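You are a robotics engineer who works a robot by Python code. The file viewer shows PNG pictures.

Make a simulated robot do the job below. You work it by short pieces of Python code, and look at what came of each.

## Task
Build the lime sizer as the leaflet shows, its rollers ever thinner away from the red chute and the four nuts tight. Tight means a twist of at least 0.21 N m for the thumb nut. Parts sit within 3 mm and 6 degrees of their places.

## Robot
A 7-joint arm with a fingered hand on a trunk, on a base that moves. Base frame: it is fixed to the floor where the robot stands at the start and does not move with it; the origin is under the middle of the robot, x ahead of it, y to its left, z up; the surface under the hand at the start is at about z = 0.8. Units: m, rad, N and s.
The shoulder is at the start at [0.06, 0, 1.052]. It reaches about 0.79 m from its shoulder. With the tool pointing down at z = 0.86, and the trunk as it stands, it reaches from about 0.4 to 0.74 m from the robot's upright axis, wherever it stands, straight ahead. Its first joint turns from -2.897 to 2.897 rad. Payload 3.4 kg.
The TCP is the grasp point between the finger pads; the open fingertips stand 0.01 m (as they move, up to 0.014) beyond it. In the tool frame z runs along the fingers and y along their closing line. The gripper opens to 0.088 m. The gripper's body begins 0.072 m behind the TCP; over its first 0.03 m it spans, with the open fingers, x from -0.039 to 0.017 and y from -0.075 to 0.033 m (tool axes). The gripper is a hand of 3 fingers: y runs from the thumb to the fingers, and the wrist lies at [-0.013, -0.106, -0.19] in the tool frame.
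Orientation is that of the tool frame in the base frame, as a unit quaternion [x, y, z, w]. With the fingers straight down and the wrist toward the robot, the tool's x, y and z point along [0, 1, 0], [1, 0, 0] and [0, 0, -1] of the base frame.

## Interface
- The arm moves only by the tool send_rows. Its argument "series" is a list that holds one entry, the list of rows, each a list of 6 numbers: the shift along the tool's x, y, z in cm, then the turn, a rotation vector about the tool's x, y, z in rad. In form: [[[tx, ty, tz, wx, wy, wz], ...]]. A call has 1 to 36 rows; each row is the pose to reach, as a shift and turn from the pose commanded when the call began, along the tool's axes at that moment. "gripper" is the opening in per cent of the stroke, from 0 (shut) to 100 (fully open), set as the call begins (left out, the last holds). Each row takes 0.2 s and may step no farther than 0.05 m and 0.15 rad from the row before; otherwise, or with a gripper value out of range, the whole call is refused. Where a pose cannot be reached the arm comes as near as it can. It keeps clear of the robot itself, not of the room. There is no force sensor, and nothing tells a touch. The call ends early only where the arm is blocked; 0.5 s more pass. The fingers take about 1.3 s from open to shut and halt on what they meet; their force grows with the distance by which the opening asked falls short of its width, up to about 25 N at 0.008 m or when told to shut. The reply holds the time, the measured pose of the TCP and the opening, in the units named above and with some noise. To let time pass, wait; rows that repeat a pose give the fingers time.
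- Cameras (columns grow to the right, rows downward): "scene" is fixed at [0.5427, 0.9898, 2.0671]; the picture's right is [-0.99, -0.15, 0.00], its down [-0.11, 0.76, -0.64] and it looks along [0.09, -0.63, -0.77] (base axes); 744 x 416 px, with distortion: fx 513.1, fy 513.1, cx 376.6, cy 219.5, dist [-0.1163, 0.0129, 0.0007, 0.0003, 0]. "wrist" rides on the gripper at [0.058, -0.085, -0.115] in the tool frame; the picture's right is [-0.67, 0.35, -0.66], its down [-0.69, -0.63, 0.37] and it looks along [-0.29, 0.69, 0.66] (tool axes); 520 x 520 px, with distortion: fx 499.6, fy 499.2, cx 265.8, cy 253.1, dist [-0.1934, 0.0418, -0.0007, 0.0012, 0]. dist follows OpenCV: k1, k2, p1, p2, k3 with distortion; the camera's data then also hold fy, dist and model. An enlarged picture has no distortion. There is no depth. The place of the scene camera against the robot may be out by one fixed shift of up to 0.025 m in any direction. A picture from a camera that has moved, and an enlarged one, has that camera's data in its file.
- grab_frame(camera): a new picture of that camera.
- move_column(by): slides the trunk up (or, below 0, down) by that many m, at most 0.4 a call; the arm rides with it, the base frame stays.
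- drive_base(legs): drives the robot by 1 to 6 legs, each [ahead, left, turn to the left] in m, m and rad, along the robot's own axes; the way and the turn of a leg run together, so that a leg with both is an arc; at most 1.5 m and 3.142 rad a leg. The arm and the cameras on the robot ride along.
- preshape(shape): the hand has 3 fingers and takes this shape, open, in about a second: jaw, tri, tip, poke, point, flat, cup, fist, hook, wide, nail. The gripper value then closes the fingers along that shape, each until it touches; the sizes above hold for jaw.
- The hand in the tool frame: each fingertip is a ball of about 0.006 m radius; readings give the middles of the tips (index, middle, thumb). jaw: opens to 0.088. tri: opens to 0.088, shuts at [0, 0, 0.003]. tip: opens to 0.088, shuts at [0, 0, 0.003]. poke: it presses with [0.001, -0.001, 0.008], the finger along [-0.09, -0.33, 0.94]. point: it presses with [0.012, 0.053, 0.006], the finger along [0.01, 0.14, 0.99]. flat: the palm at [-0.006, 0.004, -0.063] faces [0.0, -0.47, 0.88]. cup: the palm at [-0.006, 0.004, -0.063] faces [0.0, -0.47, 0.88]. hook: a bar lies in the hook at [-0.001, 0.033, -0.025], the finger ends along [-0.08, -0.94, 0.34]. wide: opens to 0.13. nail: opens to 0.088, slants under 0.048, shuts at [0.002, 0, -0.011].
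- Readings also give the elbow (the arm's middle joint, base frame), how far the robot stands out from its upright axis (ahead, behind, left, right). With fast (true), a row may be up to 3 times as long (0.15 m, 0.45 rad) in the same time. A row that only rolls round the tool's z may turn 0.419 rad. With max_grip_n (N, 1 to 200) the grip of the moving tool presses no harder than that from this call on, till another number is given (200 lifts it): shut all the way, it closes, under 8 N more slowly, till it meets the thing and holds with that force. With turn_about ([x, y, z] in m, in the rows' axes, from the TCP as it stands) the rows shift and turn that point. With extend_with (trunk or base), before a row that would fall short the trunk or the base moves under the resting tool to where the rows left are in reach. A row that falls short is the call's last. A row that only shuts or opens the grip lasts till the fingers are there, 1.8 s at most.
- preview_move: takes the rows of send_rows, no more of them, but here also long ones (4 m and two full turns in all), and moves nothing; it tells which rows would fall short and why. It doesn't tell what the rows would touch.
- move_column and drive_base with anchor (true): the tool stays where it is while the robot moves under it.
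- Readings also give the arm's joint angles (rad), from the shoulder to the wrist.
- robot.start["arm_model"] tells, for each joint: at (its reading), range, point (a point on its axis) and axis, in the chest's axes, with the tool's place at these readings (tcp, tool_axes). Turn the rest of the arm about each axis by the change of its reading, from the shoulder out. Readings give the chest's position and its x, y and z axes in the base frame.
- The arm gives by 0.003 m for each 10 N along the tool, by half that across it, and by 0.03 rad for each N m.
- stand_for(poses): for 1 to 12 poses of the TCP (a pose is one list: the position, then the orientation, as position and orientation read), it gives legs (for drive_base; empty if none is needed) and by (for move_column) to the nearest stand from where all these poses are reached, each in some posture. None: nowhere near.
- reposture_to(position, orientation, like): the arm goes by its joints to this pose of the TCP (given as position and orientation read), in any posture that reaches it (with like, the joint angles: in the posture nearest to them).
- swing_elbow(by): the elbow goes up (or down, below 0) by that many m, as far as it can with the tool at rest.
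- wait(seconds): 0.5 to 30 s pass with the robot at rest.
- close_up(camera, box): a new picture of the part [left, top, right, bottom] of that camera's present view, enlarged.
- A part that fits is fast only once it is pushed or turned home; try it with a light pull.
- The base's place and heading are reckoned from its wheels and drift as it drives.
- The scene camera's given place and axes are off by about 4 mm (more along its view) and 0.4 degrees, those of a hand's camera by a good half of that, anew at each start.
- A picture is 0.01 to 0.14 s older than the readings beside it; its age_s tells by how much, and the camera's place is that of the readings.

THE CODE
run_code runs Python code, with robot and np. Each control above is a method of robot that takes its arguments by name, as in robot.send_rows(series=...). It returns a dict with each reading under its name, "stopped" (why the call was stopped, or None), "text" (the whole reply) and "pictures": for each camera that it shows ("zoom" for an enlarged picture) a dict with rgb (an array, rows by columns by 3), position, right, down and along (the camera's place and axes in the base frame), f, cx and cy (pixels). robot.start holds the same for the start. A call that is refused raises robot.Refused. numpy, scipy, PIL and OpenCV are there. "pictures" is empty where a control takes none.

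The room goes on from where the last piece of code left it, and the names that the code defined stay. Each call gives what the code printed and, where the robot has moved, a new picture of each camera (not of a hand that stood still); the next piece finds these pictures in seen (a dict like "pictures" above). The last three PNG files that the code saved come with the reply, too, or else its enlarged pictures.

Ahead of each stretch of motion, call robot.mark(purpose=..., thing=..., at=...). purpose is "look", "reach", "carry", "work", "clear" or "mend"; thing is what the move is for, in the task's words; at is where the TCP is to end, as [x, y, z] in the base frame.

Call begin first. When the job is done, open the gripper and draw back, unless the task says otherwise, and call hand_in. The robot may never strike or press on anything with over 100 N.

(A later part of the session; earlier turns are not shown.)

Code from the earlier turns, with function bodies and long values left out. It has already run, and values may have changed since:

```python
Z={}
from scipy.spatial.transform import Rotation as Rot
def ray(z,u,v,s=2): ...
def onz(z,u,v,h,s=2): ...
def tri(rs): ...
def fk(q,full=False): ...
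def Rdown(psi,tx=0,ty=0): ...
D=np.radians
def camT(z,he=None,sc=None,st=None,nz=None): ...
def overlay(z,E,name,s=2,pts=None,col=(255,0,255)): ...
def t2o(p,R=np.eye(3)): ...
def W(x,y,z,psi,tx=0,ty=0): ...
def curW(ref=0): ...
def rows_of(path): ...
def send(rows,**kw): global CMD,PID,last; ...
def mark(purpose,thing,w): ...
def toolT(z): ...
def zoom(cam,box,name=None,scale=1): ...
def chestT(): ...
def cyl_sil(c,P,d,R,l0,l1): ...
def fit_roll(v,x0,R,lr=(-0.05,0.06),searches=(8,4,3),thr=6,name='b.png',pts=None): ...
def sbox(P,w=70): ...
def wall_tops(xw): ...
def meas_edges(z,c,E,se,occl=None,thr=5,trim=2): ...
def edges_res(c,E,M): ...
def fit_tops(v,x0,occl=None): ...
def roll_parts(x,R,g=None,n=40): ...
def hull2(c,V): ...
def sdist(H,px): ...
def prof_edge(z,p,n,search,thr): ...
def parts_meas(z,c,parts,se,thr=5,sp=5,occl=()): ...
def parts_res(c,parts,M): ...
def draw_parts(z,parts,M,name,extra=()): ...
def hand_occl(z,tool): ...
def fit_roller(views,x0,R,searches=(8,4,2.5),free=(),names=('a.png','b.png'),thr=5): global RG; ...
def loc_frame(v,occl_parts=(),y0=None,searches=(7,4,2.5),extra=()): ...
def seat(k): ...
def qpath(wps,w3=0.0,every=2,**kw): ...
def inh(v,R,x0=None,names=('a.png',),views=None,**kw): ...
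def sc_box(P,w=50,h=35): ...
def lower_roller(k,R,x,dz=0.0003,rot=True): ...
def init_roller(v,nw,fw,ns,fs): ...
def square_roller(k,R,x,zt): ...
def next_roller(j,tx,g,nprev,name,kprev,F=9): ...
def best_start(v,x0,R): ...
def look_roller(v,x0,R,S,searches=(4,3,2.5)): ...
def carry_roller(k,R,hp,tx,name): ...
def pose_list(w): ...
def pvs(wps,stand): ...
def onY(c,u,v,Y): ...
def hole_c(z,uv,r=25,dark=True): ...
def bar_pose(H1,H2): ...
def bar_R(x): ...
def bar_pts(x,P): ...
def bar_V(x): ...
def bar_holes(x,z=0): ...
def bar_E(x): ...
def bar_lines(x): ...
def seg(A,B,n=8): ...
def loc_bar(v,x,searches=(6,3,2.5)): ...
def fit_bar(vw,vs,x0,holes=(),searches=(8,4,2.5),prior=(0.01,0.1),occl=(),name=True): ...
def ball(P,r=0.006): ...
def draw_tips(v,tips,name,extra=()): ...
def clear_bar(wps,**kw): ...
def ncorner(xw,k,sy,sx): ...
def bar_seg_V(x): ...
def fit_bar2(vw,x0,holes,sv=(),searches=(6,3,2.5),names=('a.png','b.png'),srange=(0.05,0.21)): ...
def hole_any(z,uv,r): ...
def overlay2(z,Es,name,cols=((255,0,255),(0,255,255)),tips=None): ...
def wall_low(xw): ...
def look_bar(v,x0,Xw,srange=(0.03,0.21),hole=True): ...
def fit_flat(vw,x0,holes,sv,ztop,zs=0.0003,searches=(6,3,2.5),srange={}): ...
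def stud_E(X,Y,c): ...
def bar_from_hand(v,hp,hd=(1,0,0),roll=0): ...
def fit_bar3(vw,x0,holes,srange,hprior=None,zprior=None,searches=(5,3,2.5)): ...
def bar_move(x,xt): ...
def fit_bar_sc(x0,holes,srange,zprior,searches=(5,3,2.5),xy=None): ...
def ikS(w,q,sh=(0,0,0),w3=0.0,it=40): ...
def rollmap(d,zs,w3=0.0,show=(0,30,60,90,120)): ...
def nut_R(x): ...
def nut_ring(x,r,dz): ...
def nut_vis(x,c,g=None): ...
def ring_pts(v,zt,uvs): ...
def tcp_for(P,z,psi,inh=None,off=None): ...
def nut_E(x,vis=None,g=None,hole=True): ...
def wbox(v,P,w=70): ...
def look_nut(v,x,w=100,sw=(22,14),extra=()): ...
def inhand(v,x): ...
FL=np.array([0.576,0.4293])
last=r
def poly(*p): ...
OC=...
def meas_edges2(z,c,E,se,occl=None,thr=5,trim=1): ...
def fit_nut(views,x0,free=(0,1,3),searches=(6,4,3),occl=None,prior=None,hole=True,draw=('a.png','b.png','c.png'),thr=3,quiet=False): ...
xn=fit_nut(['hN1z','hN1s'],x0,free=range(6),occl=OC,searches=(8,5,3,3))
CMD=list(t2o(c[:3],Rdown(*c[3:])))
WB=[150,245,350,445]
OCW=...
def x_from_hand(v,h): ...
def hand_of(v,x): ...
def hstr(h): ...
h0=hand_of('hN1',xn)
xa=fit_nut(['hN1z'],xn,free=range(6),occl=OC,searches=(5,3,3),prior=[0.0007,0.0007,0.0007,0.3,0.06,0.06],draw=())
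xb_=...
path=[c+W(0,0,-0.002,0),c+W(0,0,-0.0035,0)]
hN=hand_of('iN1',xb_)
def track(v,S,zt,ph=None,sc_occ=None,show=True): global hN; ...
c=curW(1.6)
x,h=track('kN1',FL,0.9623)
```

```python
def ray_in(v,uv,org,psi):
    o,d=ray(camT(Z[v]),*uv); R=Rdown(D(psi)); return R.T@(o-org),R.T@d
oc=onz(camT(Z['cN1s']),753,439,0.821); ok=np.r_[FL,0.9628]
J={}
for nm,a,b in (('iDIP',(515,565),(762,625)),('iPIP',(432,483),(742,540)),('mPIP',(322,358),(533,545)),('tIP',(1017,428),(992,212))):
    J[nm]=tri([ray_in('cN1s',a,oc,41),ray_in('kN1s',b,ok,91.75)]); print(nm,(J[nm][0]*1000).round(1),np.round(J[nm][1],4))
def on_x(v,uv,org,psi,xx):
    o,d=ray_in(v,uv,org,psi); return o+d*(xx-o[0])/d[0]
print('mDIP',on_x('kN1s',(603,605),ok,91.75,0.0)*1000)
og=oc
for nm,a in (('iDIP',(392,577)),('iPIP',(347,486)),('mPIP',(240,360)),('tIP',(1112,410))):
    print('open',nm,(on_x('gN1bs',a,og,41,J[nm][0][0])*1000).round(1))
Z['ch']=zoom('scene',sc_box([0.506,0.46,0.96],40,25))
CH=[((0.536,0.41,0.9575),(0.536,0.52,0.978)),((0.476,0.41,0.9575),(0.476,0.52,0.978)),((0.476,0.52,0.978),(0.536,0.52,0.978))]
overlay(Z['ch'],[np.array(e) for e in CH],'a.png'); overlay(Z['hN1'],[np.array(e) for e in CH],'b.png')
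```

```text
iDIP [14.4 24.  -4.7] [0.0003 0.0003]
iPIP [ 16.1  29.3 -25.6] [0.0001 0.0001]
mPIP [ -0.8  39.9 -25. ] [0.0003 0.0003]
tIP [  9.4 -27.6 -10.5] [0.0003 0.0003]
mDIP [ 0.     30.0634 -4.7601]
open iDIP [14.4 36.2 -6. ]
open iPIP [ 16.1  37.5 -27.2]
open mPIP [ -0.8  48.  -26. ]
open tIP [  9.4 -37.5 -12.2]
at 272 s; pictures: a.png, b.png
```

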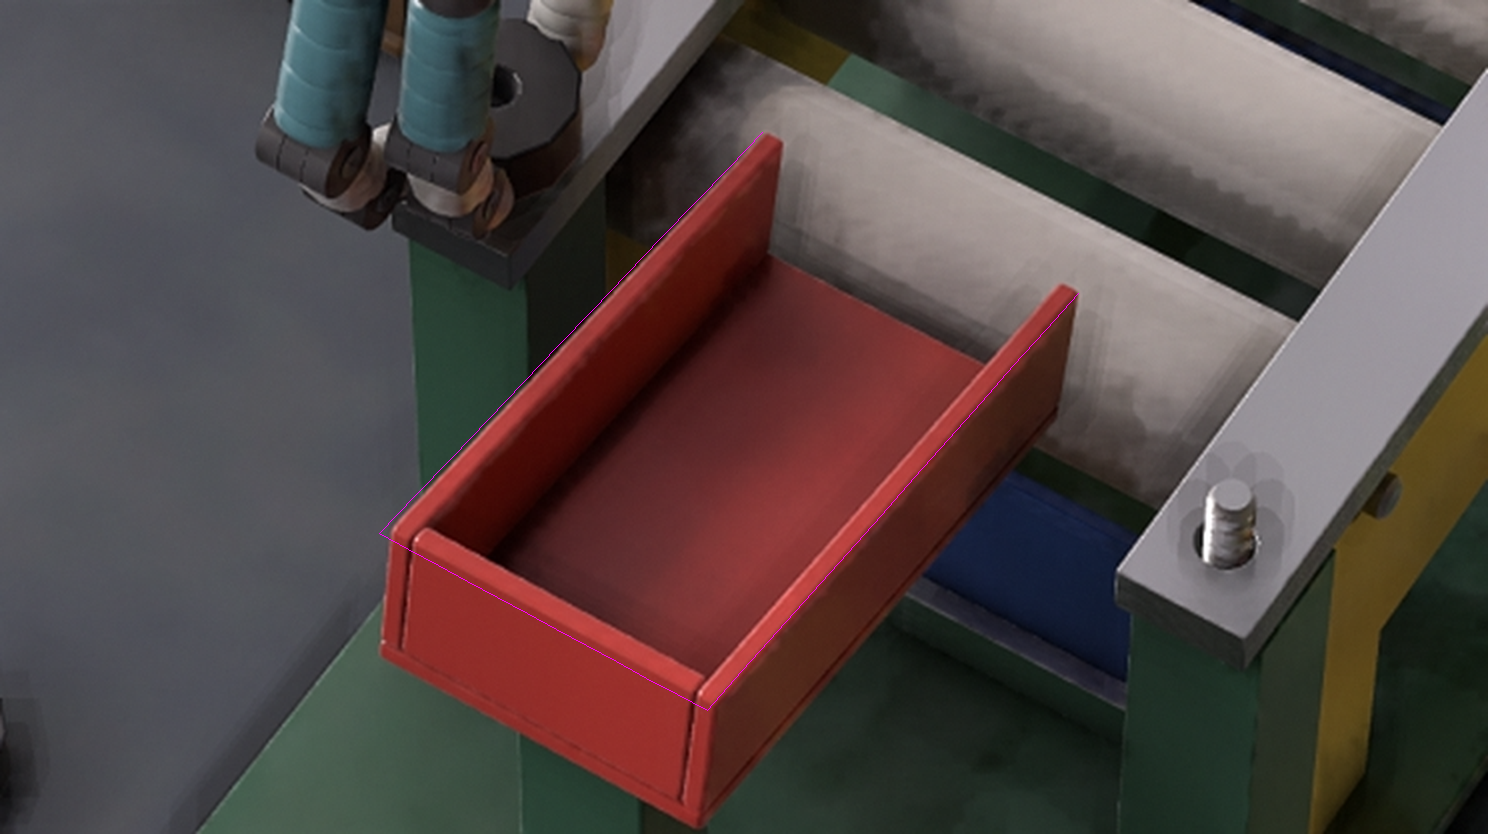

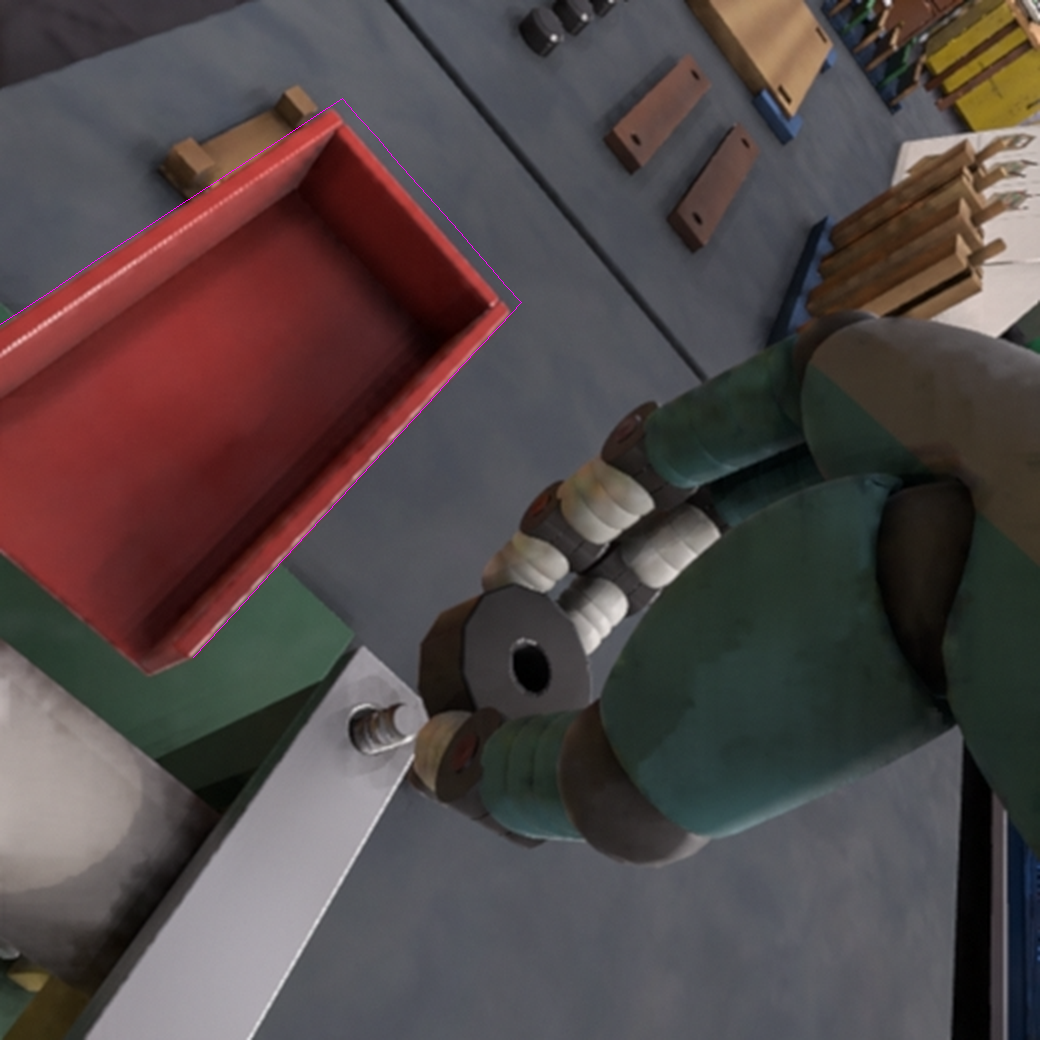

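```python
def screw_path(psi1,dz,inh,rate=0.145,ref=None,shift=(0,0),lift=0.0):
    c=curW(D(ref) if ref is not None else 0); ax=c[:3]+Rdown(c[3])@np.r_[inh[:2],0]; tot=D(psi1)-c[3]; n=1
    while True:
        v=np.array([min(rate,0.06*1.6**i,0.06*1.6**(n-1-i)) for i in range(n)])
        if v.sum()>=abs(tot): break
        n+=1
    s=np.cumsum(v)/v.sum(); P=[]
    for t in s:
        ps=c[3]+tot*t; P.append(np.r_[ax-Rdown(ps)@np.r_[inh[:2],0]+np.r_[np.array(shift)*t,dz*t+lift*min(1,np.sin(np.pi*t)*2)],ps,0,0])
    return P
INH=np.array([-0.0022,-0.0009,0])
P=screw_path(-113,-0.0012,INH,ref=92); print(len(P)); print(robot.preview_move(series=[rows_of(P)])['text'])
q=np.array(last['joint angles']); Q=[]
for w in P: q=ikS(w,q,w3=-0.1,it=30)[0]; Q.append(q)
Q=np.array(Q)
for i in range(3,len(Q)-3,2):
    dd=(Q[i+1]-2*Q[i]+Q[i-1])/0.04; e=fk(Q[i]+0.5*0.03*dd,True)[0]-fk(Q[i],True)[0]; print(round(np.degrees(P[i][3])),Q[i].round(2),(e*1000).round(1))
```

```text
27
would fall short: row 24, 25, 26, 27 (row 24: joint 6 at its end (1 is at the shoulder); short by 0.002 m and 2.566 rad; another posture of the arm reaches the last pose; with extend_with the robot looks for a place from which the rows are in reach)
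fingertips at the last pose, as now bent (base frame): [[0.692, 0.12, 0.951], [0.682, 0.132, 0.951], [0.715, 0.147, 0.952]]
67 [ 0.38  0.55 -0.09  1.33  0.71  1.36 -1.8 ] [0.5 0.3 0.1]
50 [ 0.37  0.43 -0.1   1.51  0.74  1.15 -1.62] [ 0.4  0.2 -0. ]
34 [ 0.34  0.32 -0.1   1.66  0.74  0.93 -1.4 ] [ 0.1  0.1 -0.3]
18 [ 0.29  0.24 -0.1   1.78  0.66  0.71 -1.11] [-0.5 -0.2 -0.8]
2 [ 0.22  0.18 -0.1   1.86  0.44  0.53 -0.65] [-1.5 -0.5 -1.4]
-15 [ 0.14  0.15 -0.1   1.89 -0.    0.46  0.03] [-1.7  0.6 -1.6]
-31 [ 0.06  0.16 -0.1   1.88 -0.43  0.54  0.7 ] [-1.   1.4 -1.4]
-47 [-0.01  0.21 -0.1   1.81 -0.63  0.72  1.15] [-0.2  0.5 -0.8]
-64 [-0.06  0.29 -0.1   1.71 -0.68  0.93  1.44] [ 0.2 -0.2 -0.3]
-80 [-0.08  0.39 -0.1   1.57 -0.66  1.15  1.66] [ 0.3 -0.5 -0. ]
-96 [-0.09  0.51 -0.11  1.4  -0.61  1.36  1.84] [ 0.4 -0.6  0.1]
at 272 s; pictures: scene, wrist
```

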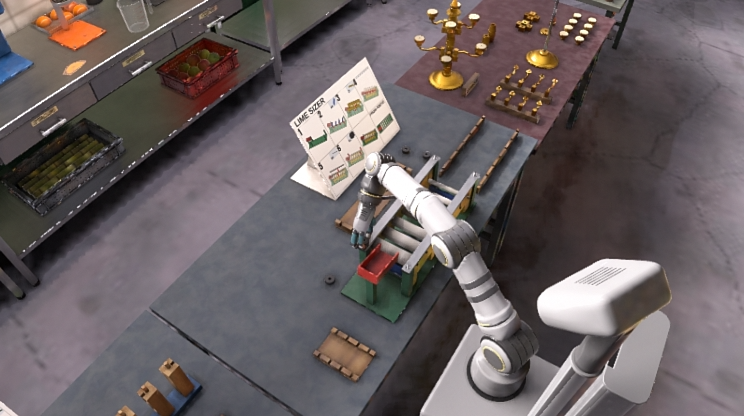

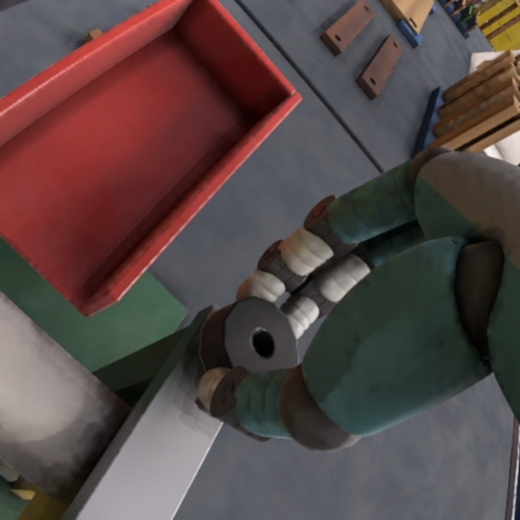

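```python
def rows_of(path):
    rows=[]; pr=np.zeros(3)
    for w in path:
        p,R=t2o(w[:3],Rdown(*w[3:])); rv=Rot.from_matrix(CMD[1].T@R).as_rotvec(); n=np.linalg.norm(rv)
        if n>1e-6: rv=min([rv+k*2*np.pi*rv/n for k in (-1,0,1)],key=lambda a:np.linalg.norm(a-pr))
        pr=rv; rows.append([float(x) for x in np.r_[CMD[1].T@(p-CMD[0])*100,rv]])
    return rows
def shoulder(): pc,Rc=chestT(); return pc+Rc@np.array([0.061,0,0])
def screw_path(psi1,dz,inh,rate=0.147,ref=0,shift=(0,0),lift=0.0,mid=0.105):
    c=curW(D(ref)); ax=c[:3]+Rdown(c[3])@np.r_[inh[:2],0]; tot=D(psi1)-c[3]; s_=shoulder(); b=np.arctan2(ax[1]-s_[1],ax[0]-s_[0])
    t=np.linspace(0,1,400); rel=c[3]+tot*t-b+0.05; v=rate-(rate-mid)*np.exp(-(rel/0.62)**4)
    e=np.minimum(t,1-t)*abs(tot); v=np.minimum(v,0.045+0.55*e)
    T=np.r_[0,np.cumsum(abs(tot)/399/((v[1:]+v[:-1])/2))]; n=int(np.ceil(T[-1])); P=[]
    for t_ in np.interp(np.arange(1,n+1)/n*T[-1],T,t):
        ps=c[3]+tot*t_; P.append(np.r_[ax-Rdown(ps)@np.r_[inh[:2],0]+np.r_[np.array(shift)*t_,dz*t_+lift*min(1,np.sin(np.pi*t_)*2)],ps,0,0])
    return P
P=screw_path(-118,-0.0012,INH,ref=92); print(len(P),np.diff([w[3] for w in P]).round(3)); print(robot.preview_move(series=[rows_of(P)])['text'])
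```

```text
30 [-0.101 -0.144 -0.145 -0.145 -0.145 -0.145 -0.144 -0.141 -0.13  -0.118 -0.11  -0.105 -0.104 -0.104 -0.104 -0.104 -0.104 -0.107 -0.114 -0.125 -0.137 -0.143
 -0.145 -0.145 -0.145 -0.145 -0.144 -0.101 -0.059]
every row is in reach
fingertips at the last pose, as now bent (base frame): [[0.69, 0.121, 0.951], [0.681, 0.133, 0.951], [0.716, 0.145, 0.952]]
at 272 s; pictures: scene, wrist
```

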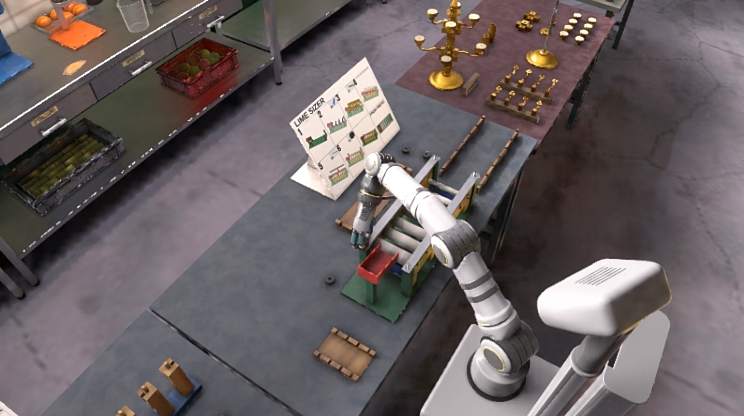

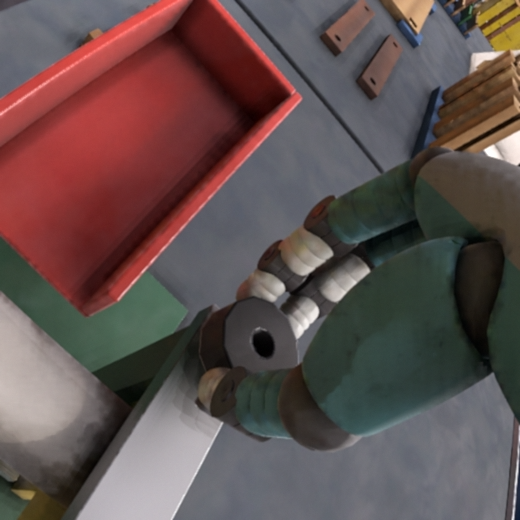

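```python
hN=h
mark('work','first thumb nut',P[-1])
r=send(rows_of(P))
x,h=track('lN1',FL,0.9615)
```

```text
t 278.7 stopped None meas [0.5778 0.4258 0.9545] [-117.9    -0.26   -0.  ] cmd [0.5788 0.4259 0.9545] [-118.    0.    0.] gap 0.0223 q [-0.51, 0.876, -0.972, 1.124, 0.052, 1.573, 1.763] trunk 0.115
cam in tool [ 0.0582 -0.0864 -0.1157] [ 0.0005  0.     -0.0017]
in hand [-2.6 -1.1 -6.8] axis [-1.  -0.5] phase 132.3 world phase -160.1 z 0.9620
[[0.0044, 0.0165, 0.0036], [-0.0093, 0.0175, 0.0033], [0.0003, -0.0189, 0.0029]]
at 279 s; pictures: scene, wrist, a.png, b.png
```

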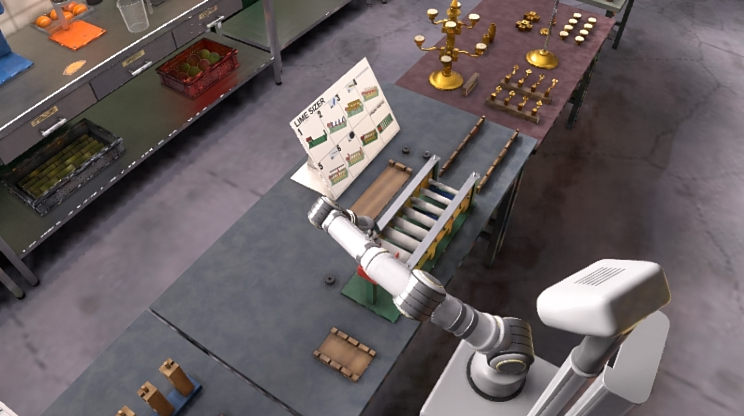

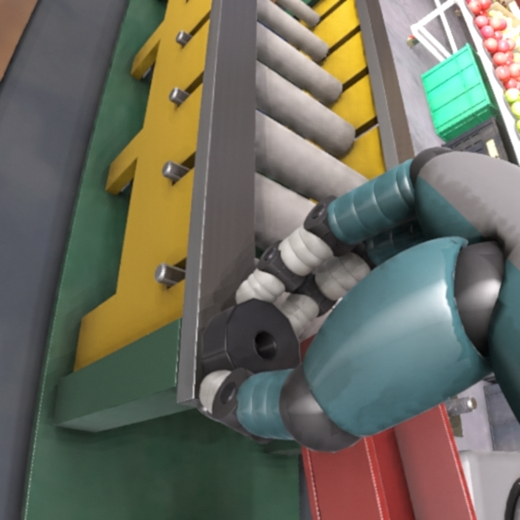

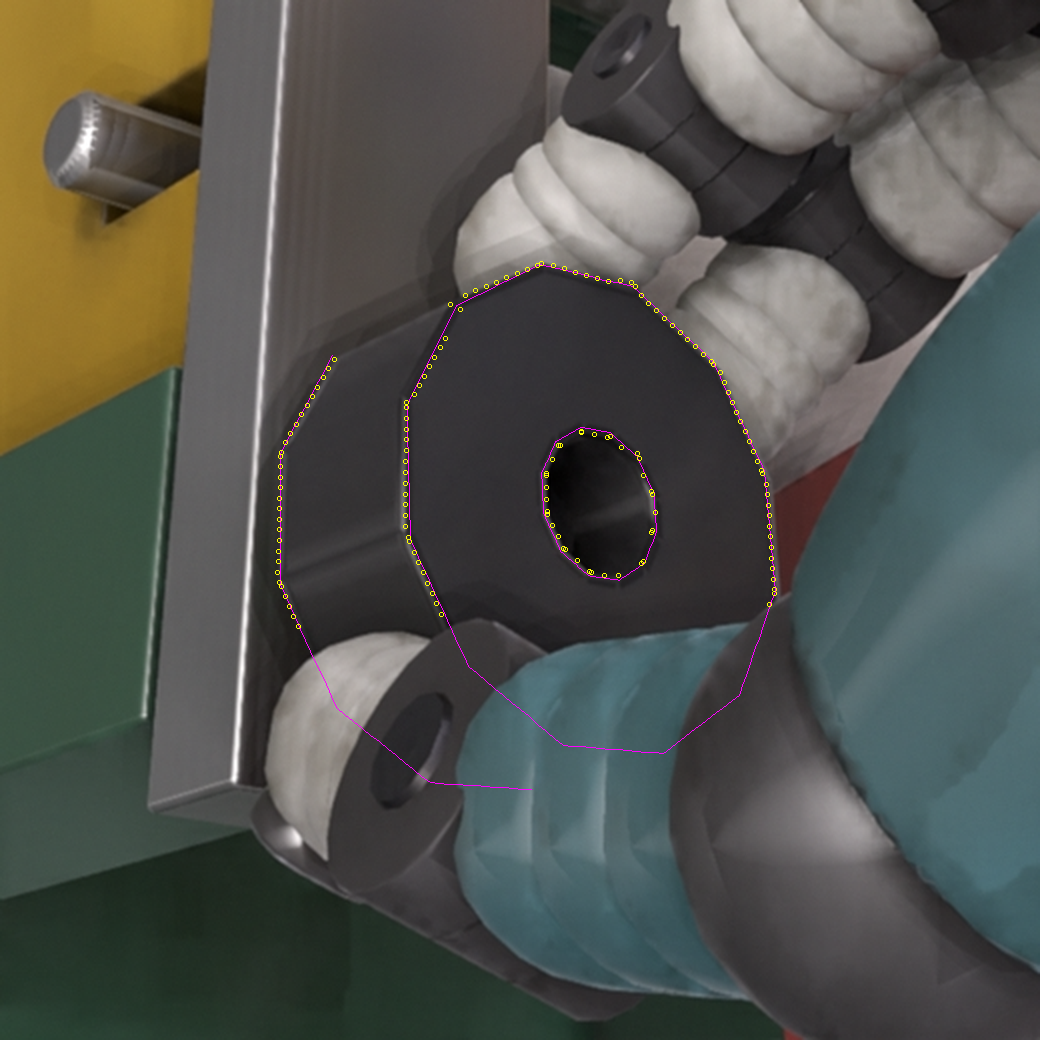

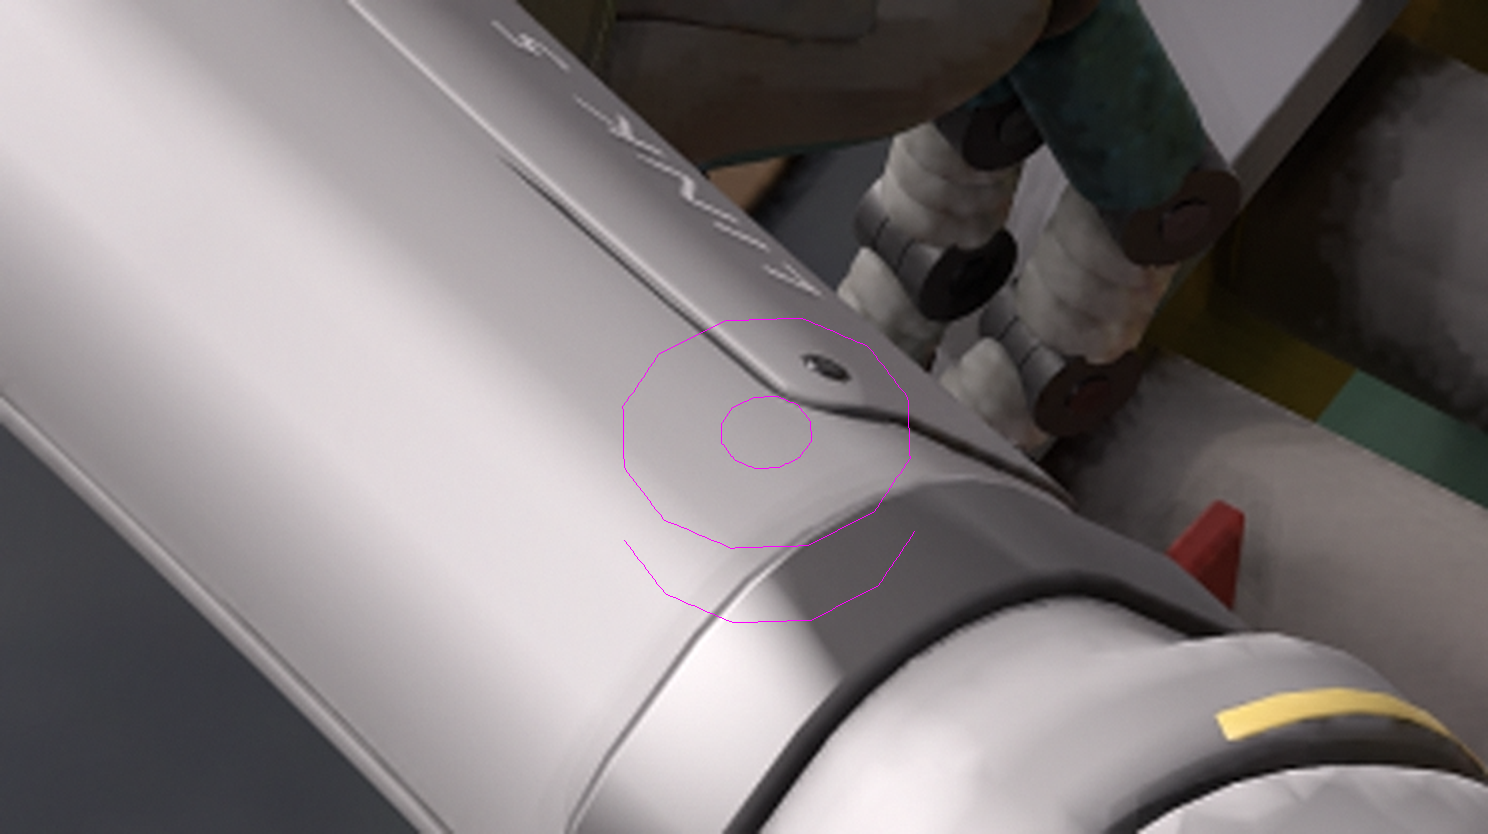

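```python
P=screw_path(92,0.0003,INH,ref=-118,lift=0.006)
rows=[[0]*6]+rows_of(P); t=robot.preview_move(series=[rows])['text']; print(len(rows),t); assert 'every row' in t
mark('work','first thumb nut',P[-1])
r=send(rows,gripper=44)
v='mN1'; Z[v]=zoom('wrist',WB); Z[v+'s']=zoom('scene',sc_box(np.r_[FL,0.962],24,15))
xs=np.r_[FL,0.9618,D(-160.1),0,0]
for k,nm in ((v,'a.png'),(v+'s','b.png')): overlay(Z[k],nut_E(xs,nut_vis(xs,camT(Z[k]))),nm)
```

```text
31 every row is in reach
fingertips at the last pose, as now bent (base frame): [[0.7, 0.155, 0.952], [0.713, 0.151, 0.951], [0.69, 0.121, 0.951]]
t 286.3 stopped None meas [0.5748 0.4286 0.9546] [92.    0.02  0.11] cmd [0.575  0.4285 0.9548] [92.  0.  0.] gap 0.0384 q [0.316, 0.768, -0.182, 0.99, 0.688, 1.716, -2.079] trunk 0.115
cam in tool [ 0.0588 -0.0852 -0.1146] [ 0.0021 -0.0025 -0.0023]
at 286 s; pictures: scene, wrist, a.png, b.png
```

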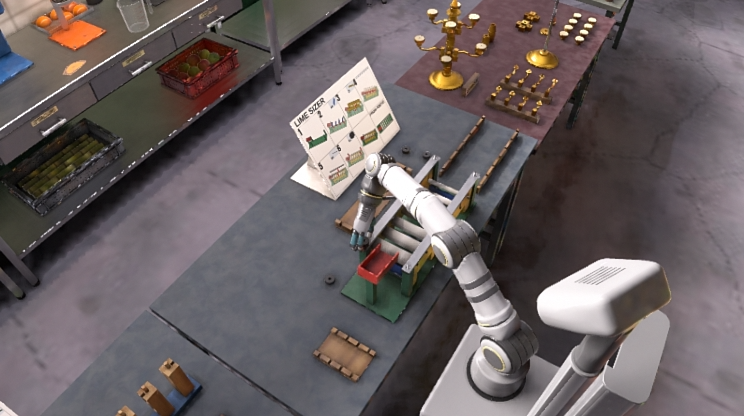

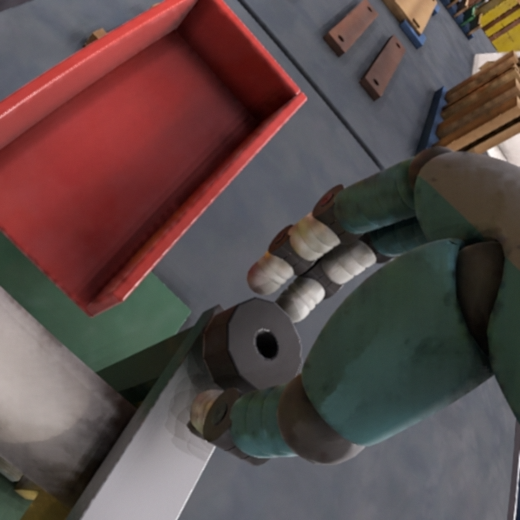

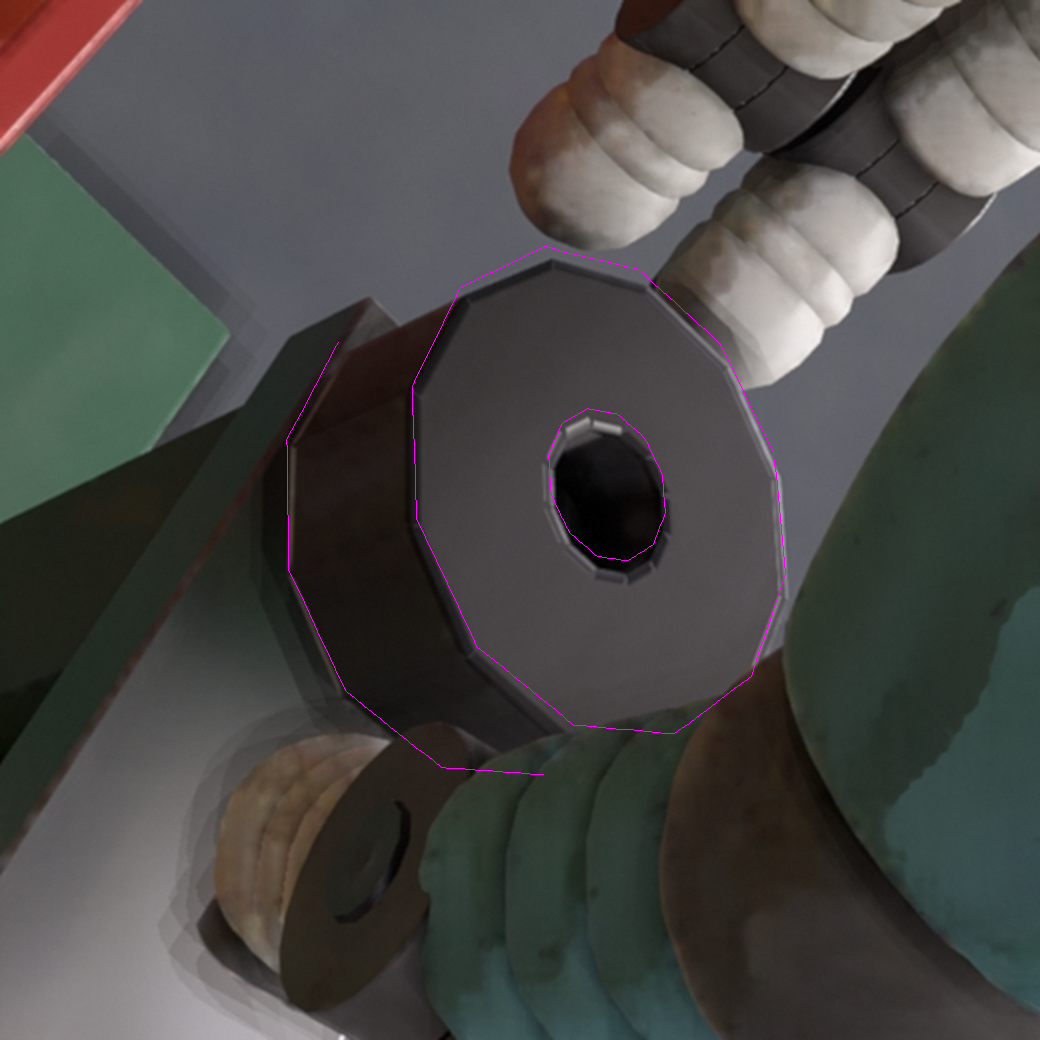

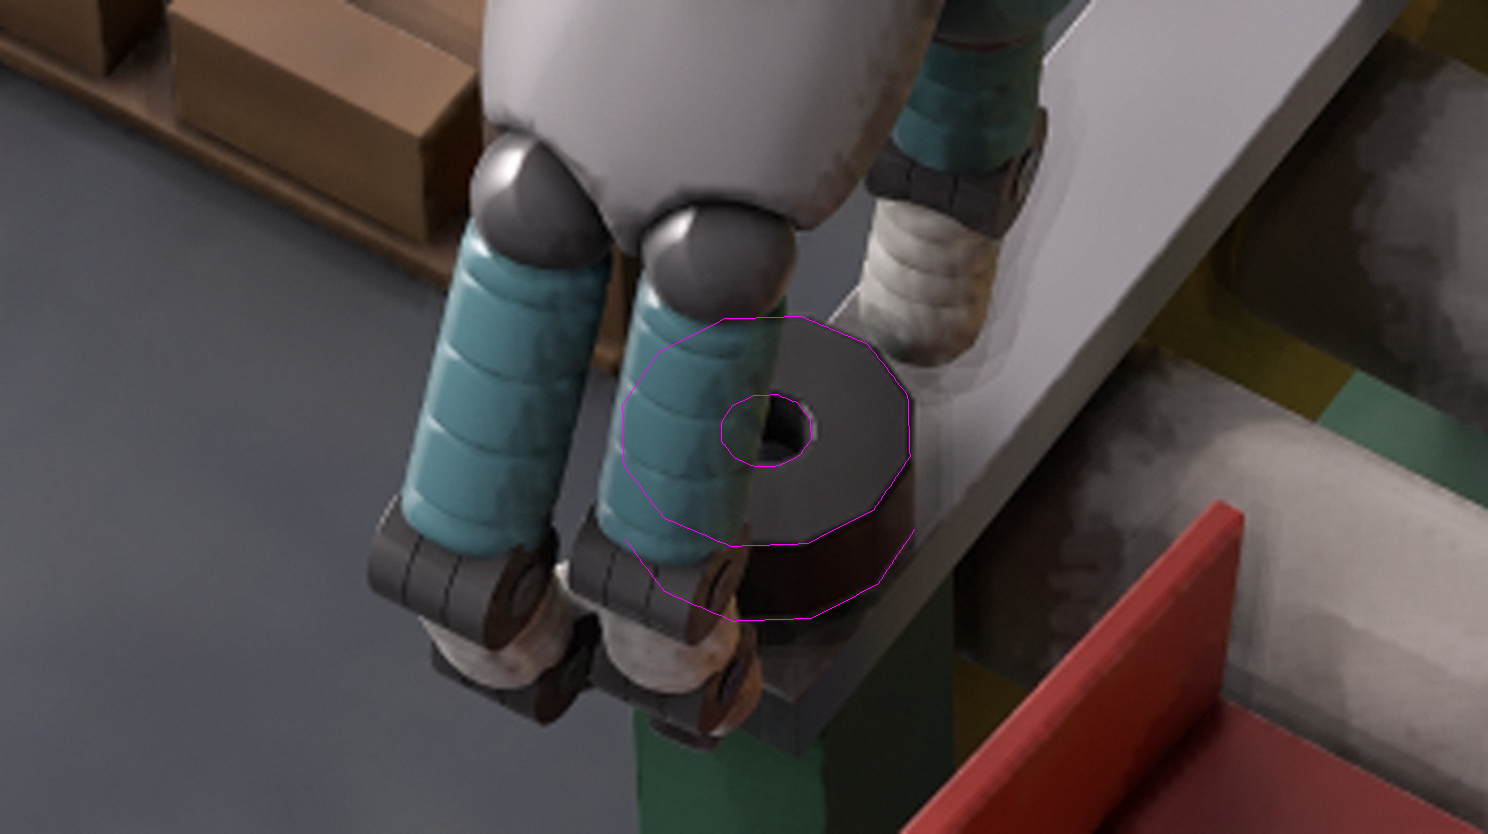

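```python
OCS=[poly((350,100),(790,150),(795,260),(775,420),(762,520),(775,560),(810,600),(800,680),(700,760),(350,760))]
OCS2=[poly((350,100),(800,150),(795,300),(770,420),(750,540),(745,620),(765,680),(700,770),(350,770))]
for v,ph,oc_ in (('jN1s',44.7,OCS),('kN1s',45.7,OCS),('mN1s',-160.1,OCS2)):
    fit_nut([v],np.r_[0.5757,0.4293,0.9658 if v[0]=='j' else 0.9625,D(ph),0,0],free=(0,2,3),occl={v:oc_},searches=(6,4,3),draw=({'j':'a.png','k':'b.png','m':'c.png'}[v[0]],))
```

```text
nut [0.5765 0.4293 0.966 ] [43.2  0.   0. ] rms 1.11 51
nut [0.5761 0.4293 0.963 ] [41.9  0.   0. ] rms 1.16 53
nut [0.576  0.4293 0.9625] [-161.6    0.     0. ] rms 1.03 67
at 286 s; pictures: a.png, b.png, c.png
```

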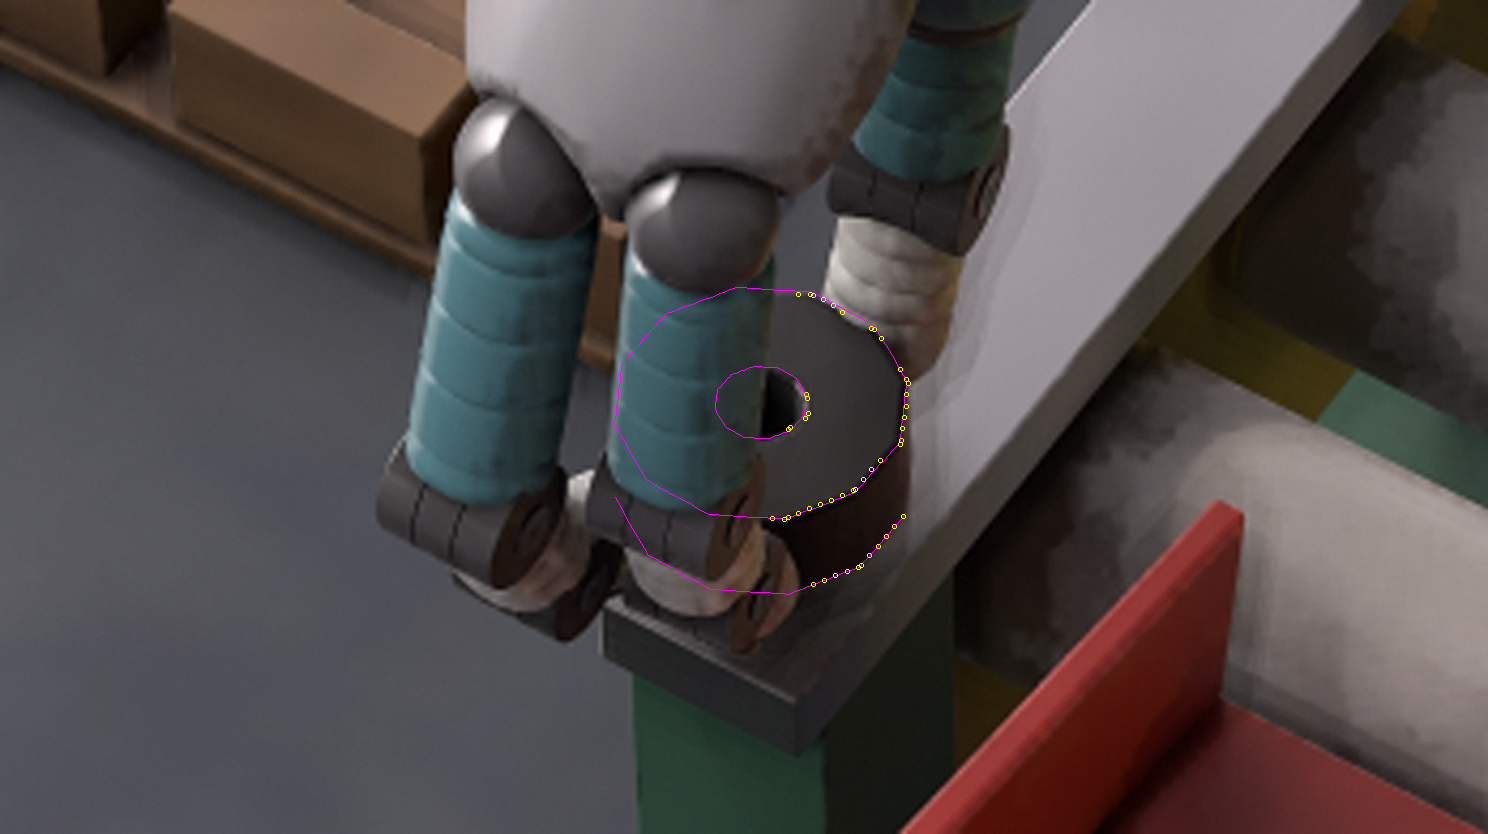

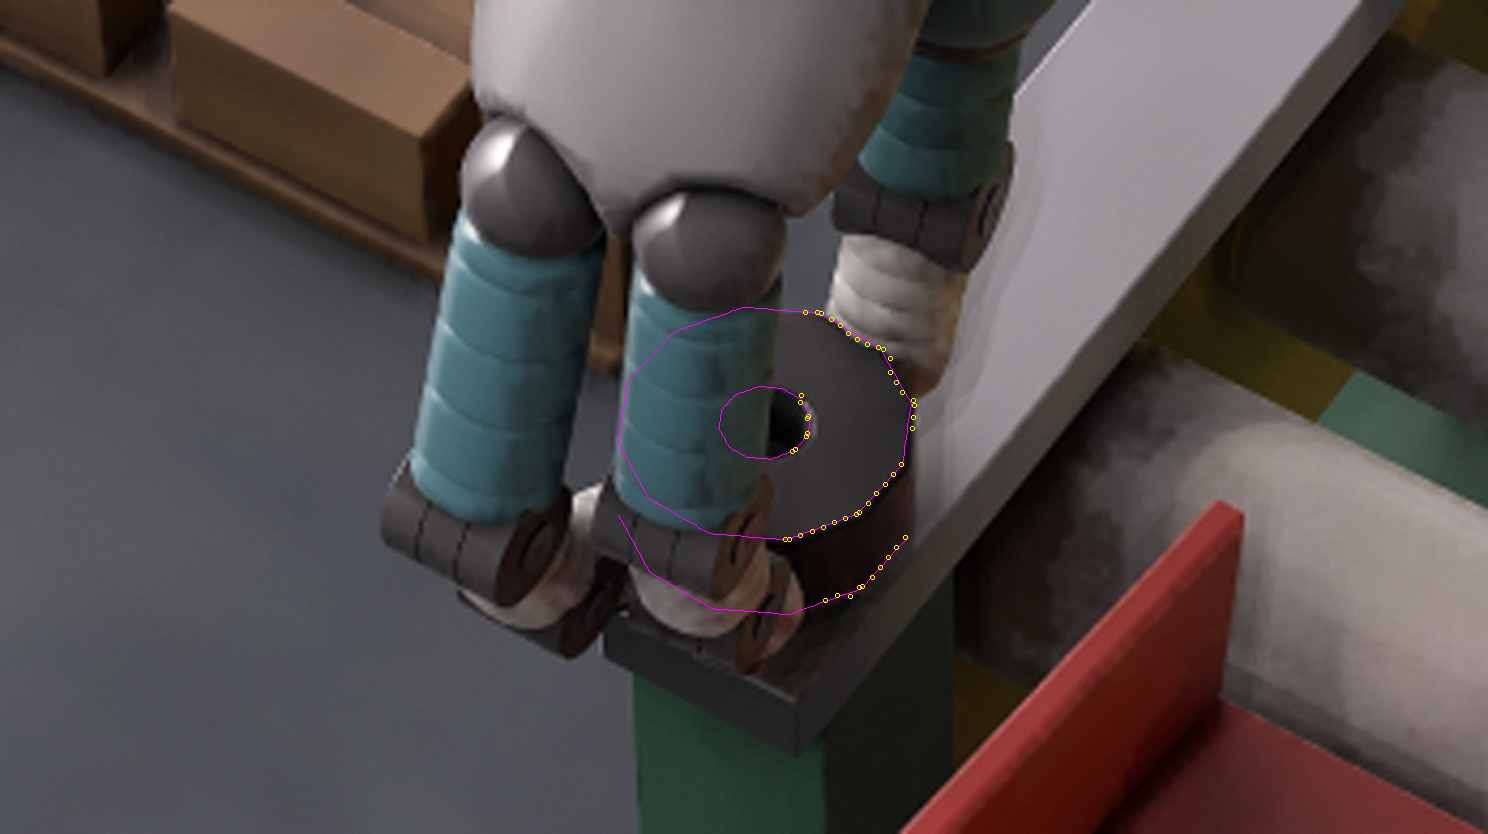

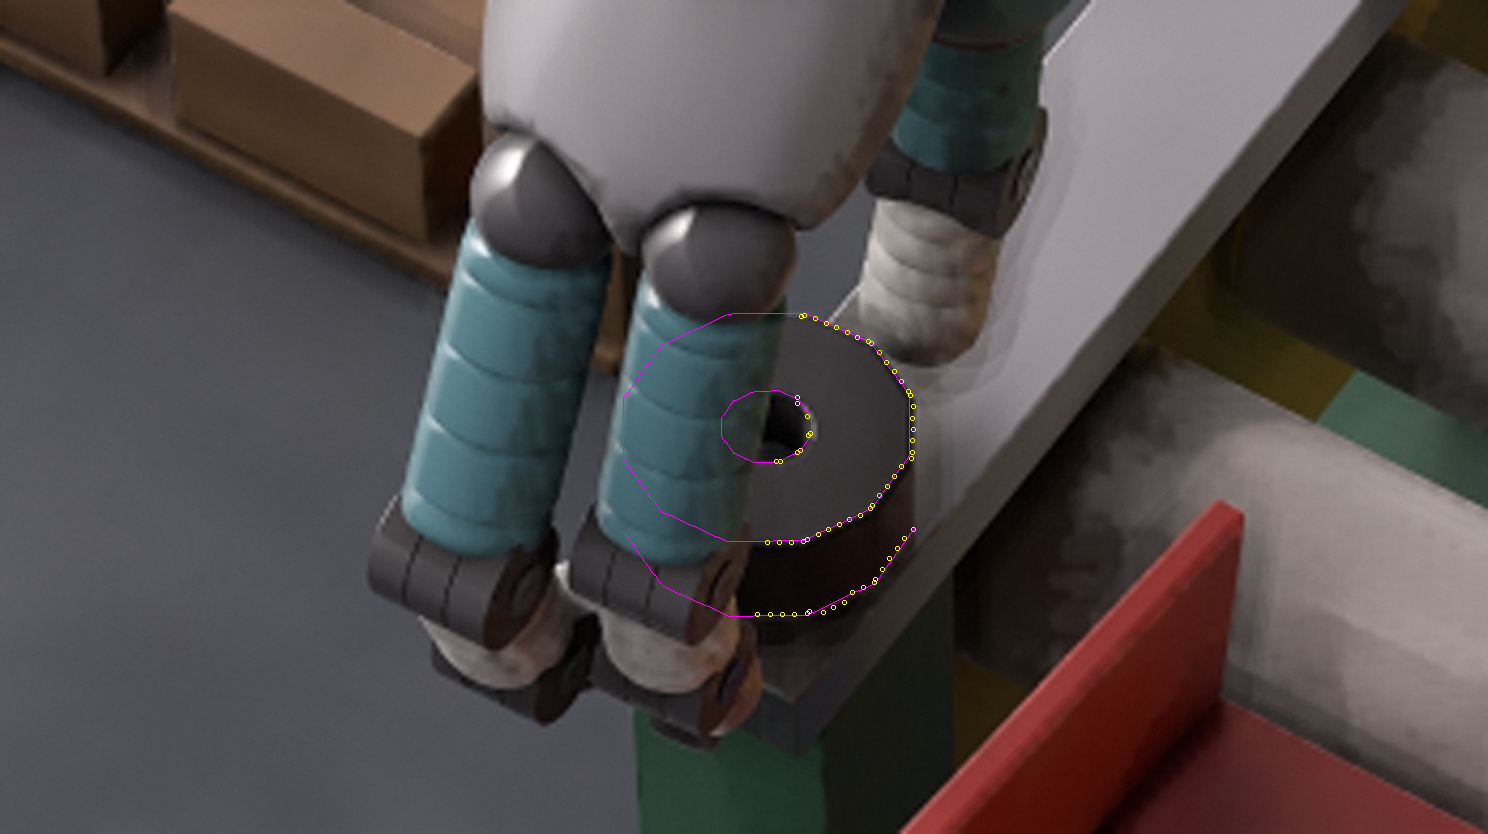

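```python
def stroke(psi0,psi1,dz,F=12,**kw):
    P=screw_path(psi1,dz,INH,ref=psi0,**kw); rows=[[0]*6]+rows_of(P); t=robot.preview_move(series=[rows])['text']; assert 'every row' in t,t
    r=send(rows,gripper=0,max_grip_n=F); assert not r['stopped']; return r
def back(psi0,psi1,dz,g=44,lift=0.006,**kw):
    P=screw_path(psi1,dz,INH,ref=psi0,lift=lift,**kw); rows=[[0]*6]+rows_of(P); t=robot.preview_move(series=[rows])['text']; assert 'every row' in t,t
    r=send(rows,gripper=g); assert not r['stopped']; return r
def sc_height(v,S,z0,ph,occ,draw=('b.png',)):
    best=None
    for p_ in ([ph] if ph is not None else [0,10,20]):
        x=fit_nut([v],np.r_[S,z0,D(p_),0,0],free=(0,2,3),occl={v:occ},searches=(6,4,3),draw=draw)
    return x
def shot(v,S): Z[v]=zoom('wrist',WB); Z[v+'s']=zoom('scene',sc_box(np.r_[S,0.962],24,15))
def wfit(v,occ=None,name='a.png'):
    best=None
    for dp in (-10,0,10):
        hh=[hN[0],hN[1]@Rot.from_euler('z',D(dp)).as_matrix()]; x=fit_nut([v],x_from_hand(v,hh),free=range(6),occl={v:occ or OCW},searches=(10,6,3),prior=[0.001,0.001,0.001,0.3,0.03,0.03],quiet=True,draw=())
        c=camT(Z[v]); E=nut_E(x,nut_vis(x,c),hole=False); M=meas_edges2(Z[v],c,E,2.5,occl=occ or OCW,thr=3); e=edges_res(c,E,M); sc=np.sum(np.abs(e)<1.2)
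        if best is None or sc>best[0]: best=(sc,x)
    x=best[1]; h=hand_of(v,x); print(v,hstr(h),'world phase mod 30 %.1f'%(np.degrees(x[3])%30),'score',best[0]); overlay(Z[v],nut_E(x,nut_vis(x,camT(Z[v]))),name); return x
OCWo=[poly((200,900),(215,790),(290,725),(390,725),(440,712),(500,735),(560,725),(700,700),(780,640),(800,520),(900,380),(1040,300),(1040,1040),(200,1040))]
mark('work','first thumb nut',curW(1.6))
stroke(92,-118,-0.0002); shot('n2e',FL)
back(-118,92,0.0002); shot('n2b',FL)
x=wfit('n2e',name='c.png'); x=wfit('n2b',OCWo); xs=sc_height('n2bs',FL,0.9618,np.degrees(x[3]),OCS2)
```

```text
t 294.7 stopped None meas [0.5783 0.4259 0.9543] [-117.69   -0.15    0.2 ] cmd [0.5788 0.4259 0.9546] [-118.    0.    0.] gap 0.0237 q [-0.525, 0.89, -1.011, 1.131, 0.084, 1.566, 1.742] trunk 0.115
cam in tool [ 0.0587 -0.0855 -0.1155] [-0.0006  0.001  -0.0037]
t 302.9 stopped None meas [0.5742 0.428  0.9533] [92.11  0.    0.  ] cmd [0.575  0.4285 0.9548] [92.  0.  0.] gap 0.0392 q [0.302, 0.77, -0.211, 0.991, 0.707, 1.723, -2.089] trunk 0.115
cam in tool [ 0.0599 -0.0845 -0.1167] [ 0.0031 -0.0001 -0.0017]
n2e in hand [-2.8 -1.6 -7. ] axis [-0.3 -0. ] phase 132.0 world phase mod 30 20.4 score 79
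n2b in hand [-3.1  0.5 -6.6] axis [-1.4 -0.1] phase 132.1 world phase mod 30 20.2 score 105
nut [0.576  0.4293 0.9618] [50.  0.  0.] rms 1.06 67
at 303 s; pictures: scene, wrist, c.png, a.png, b.png
```

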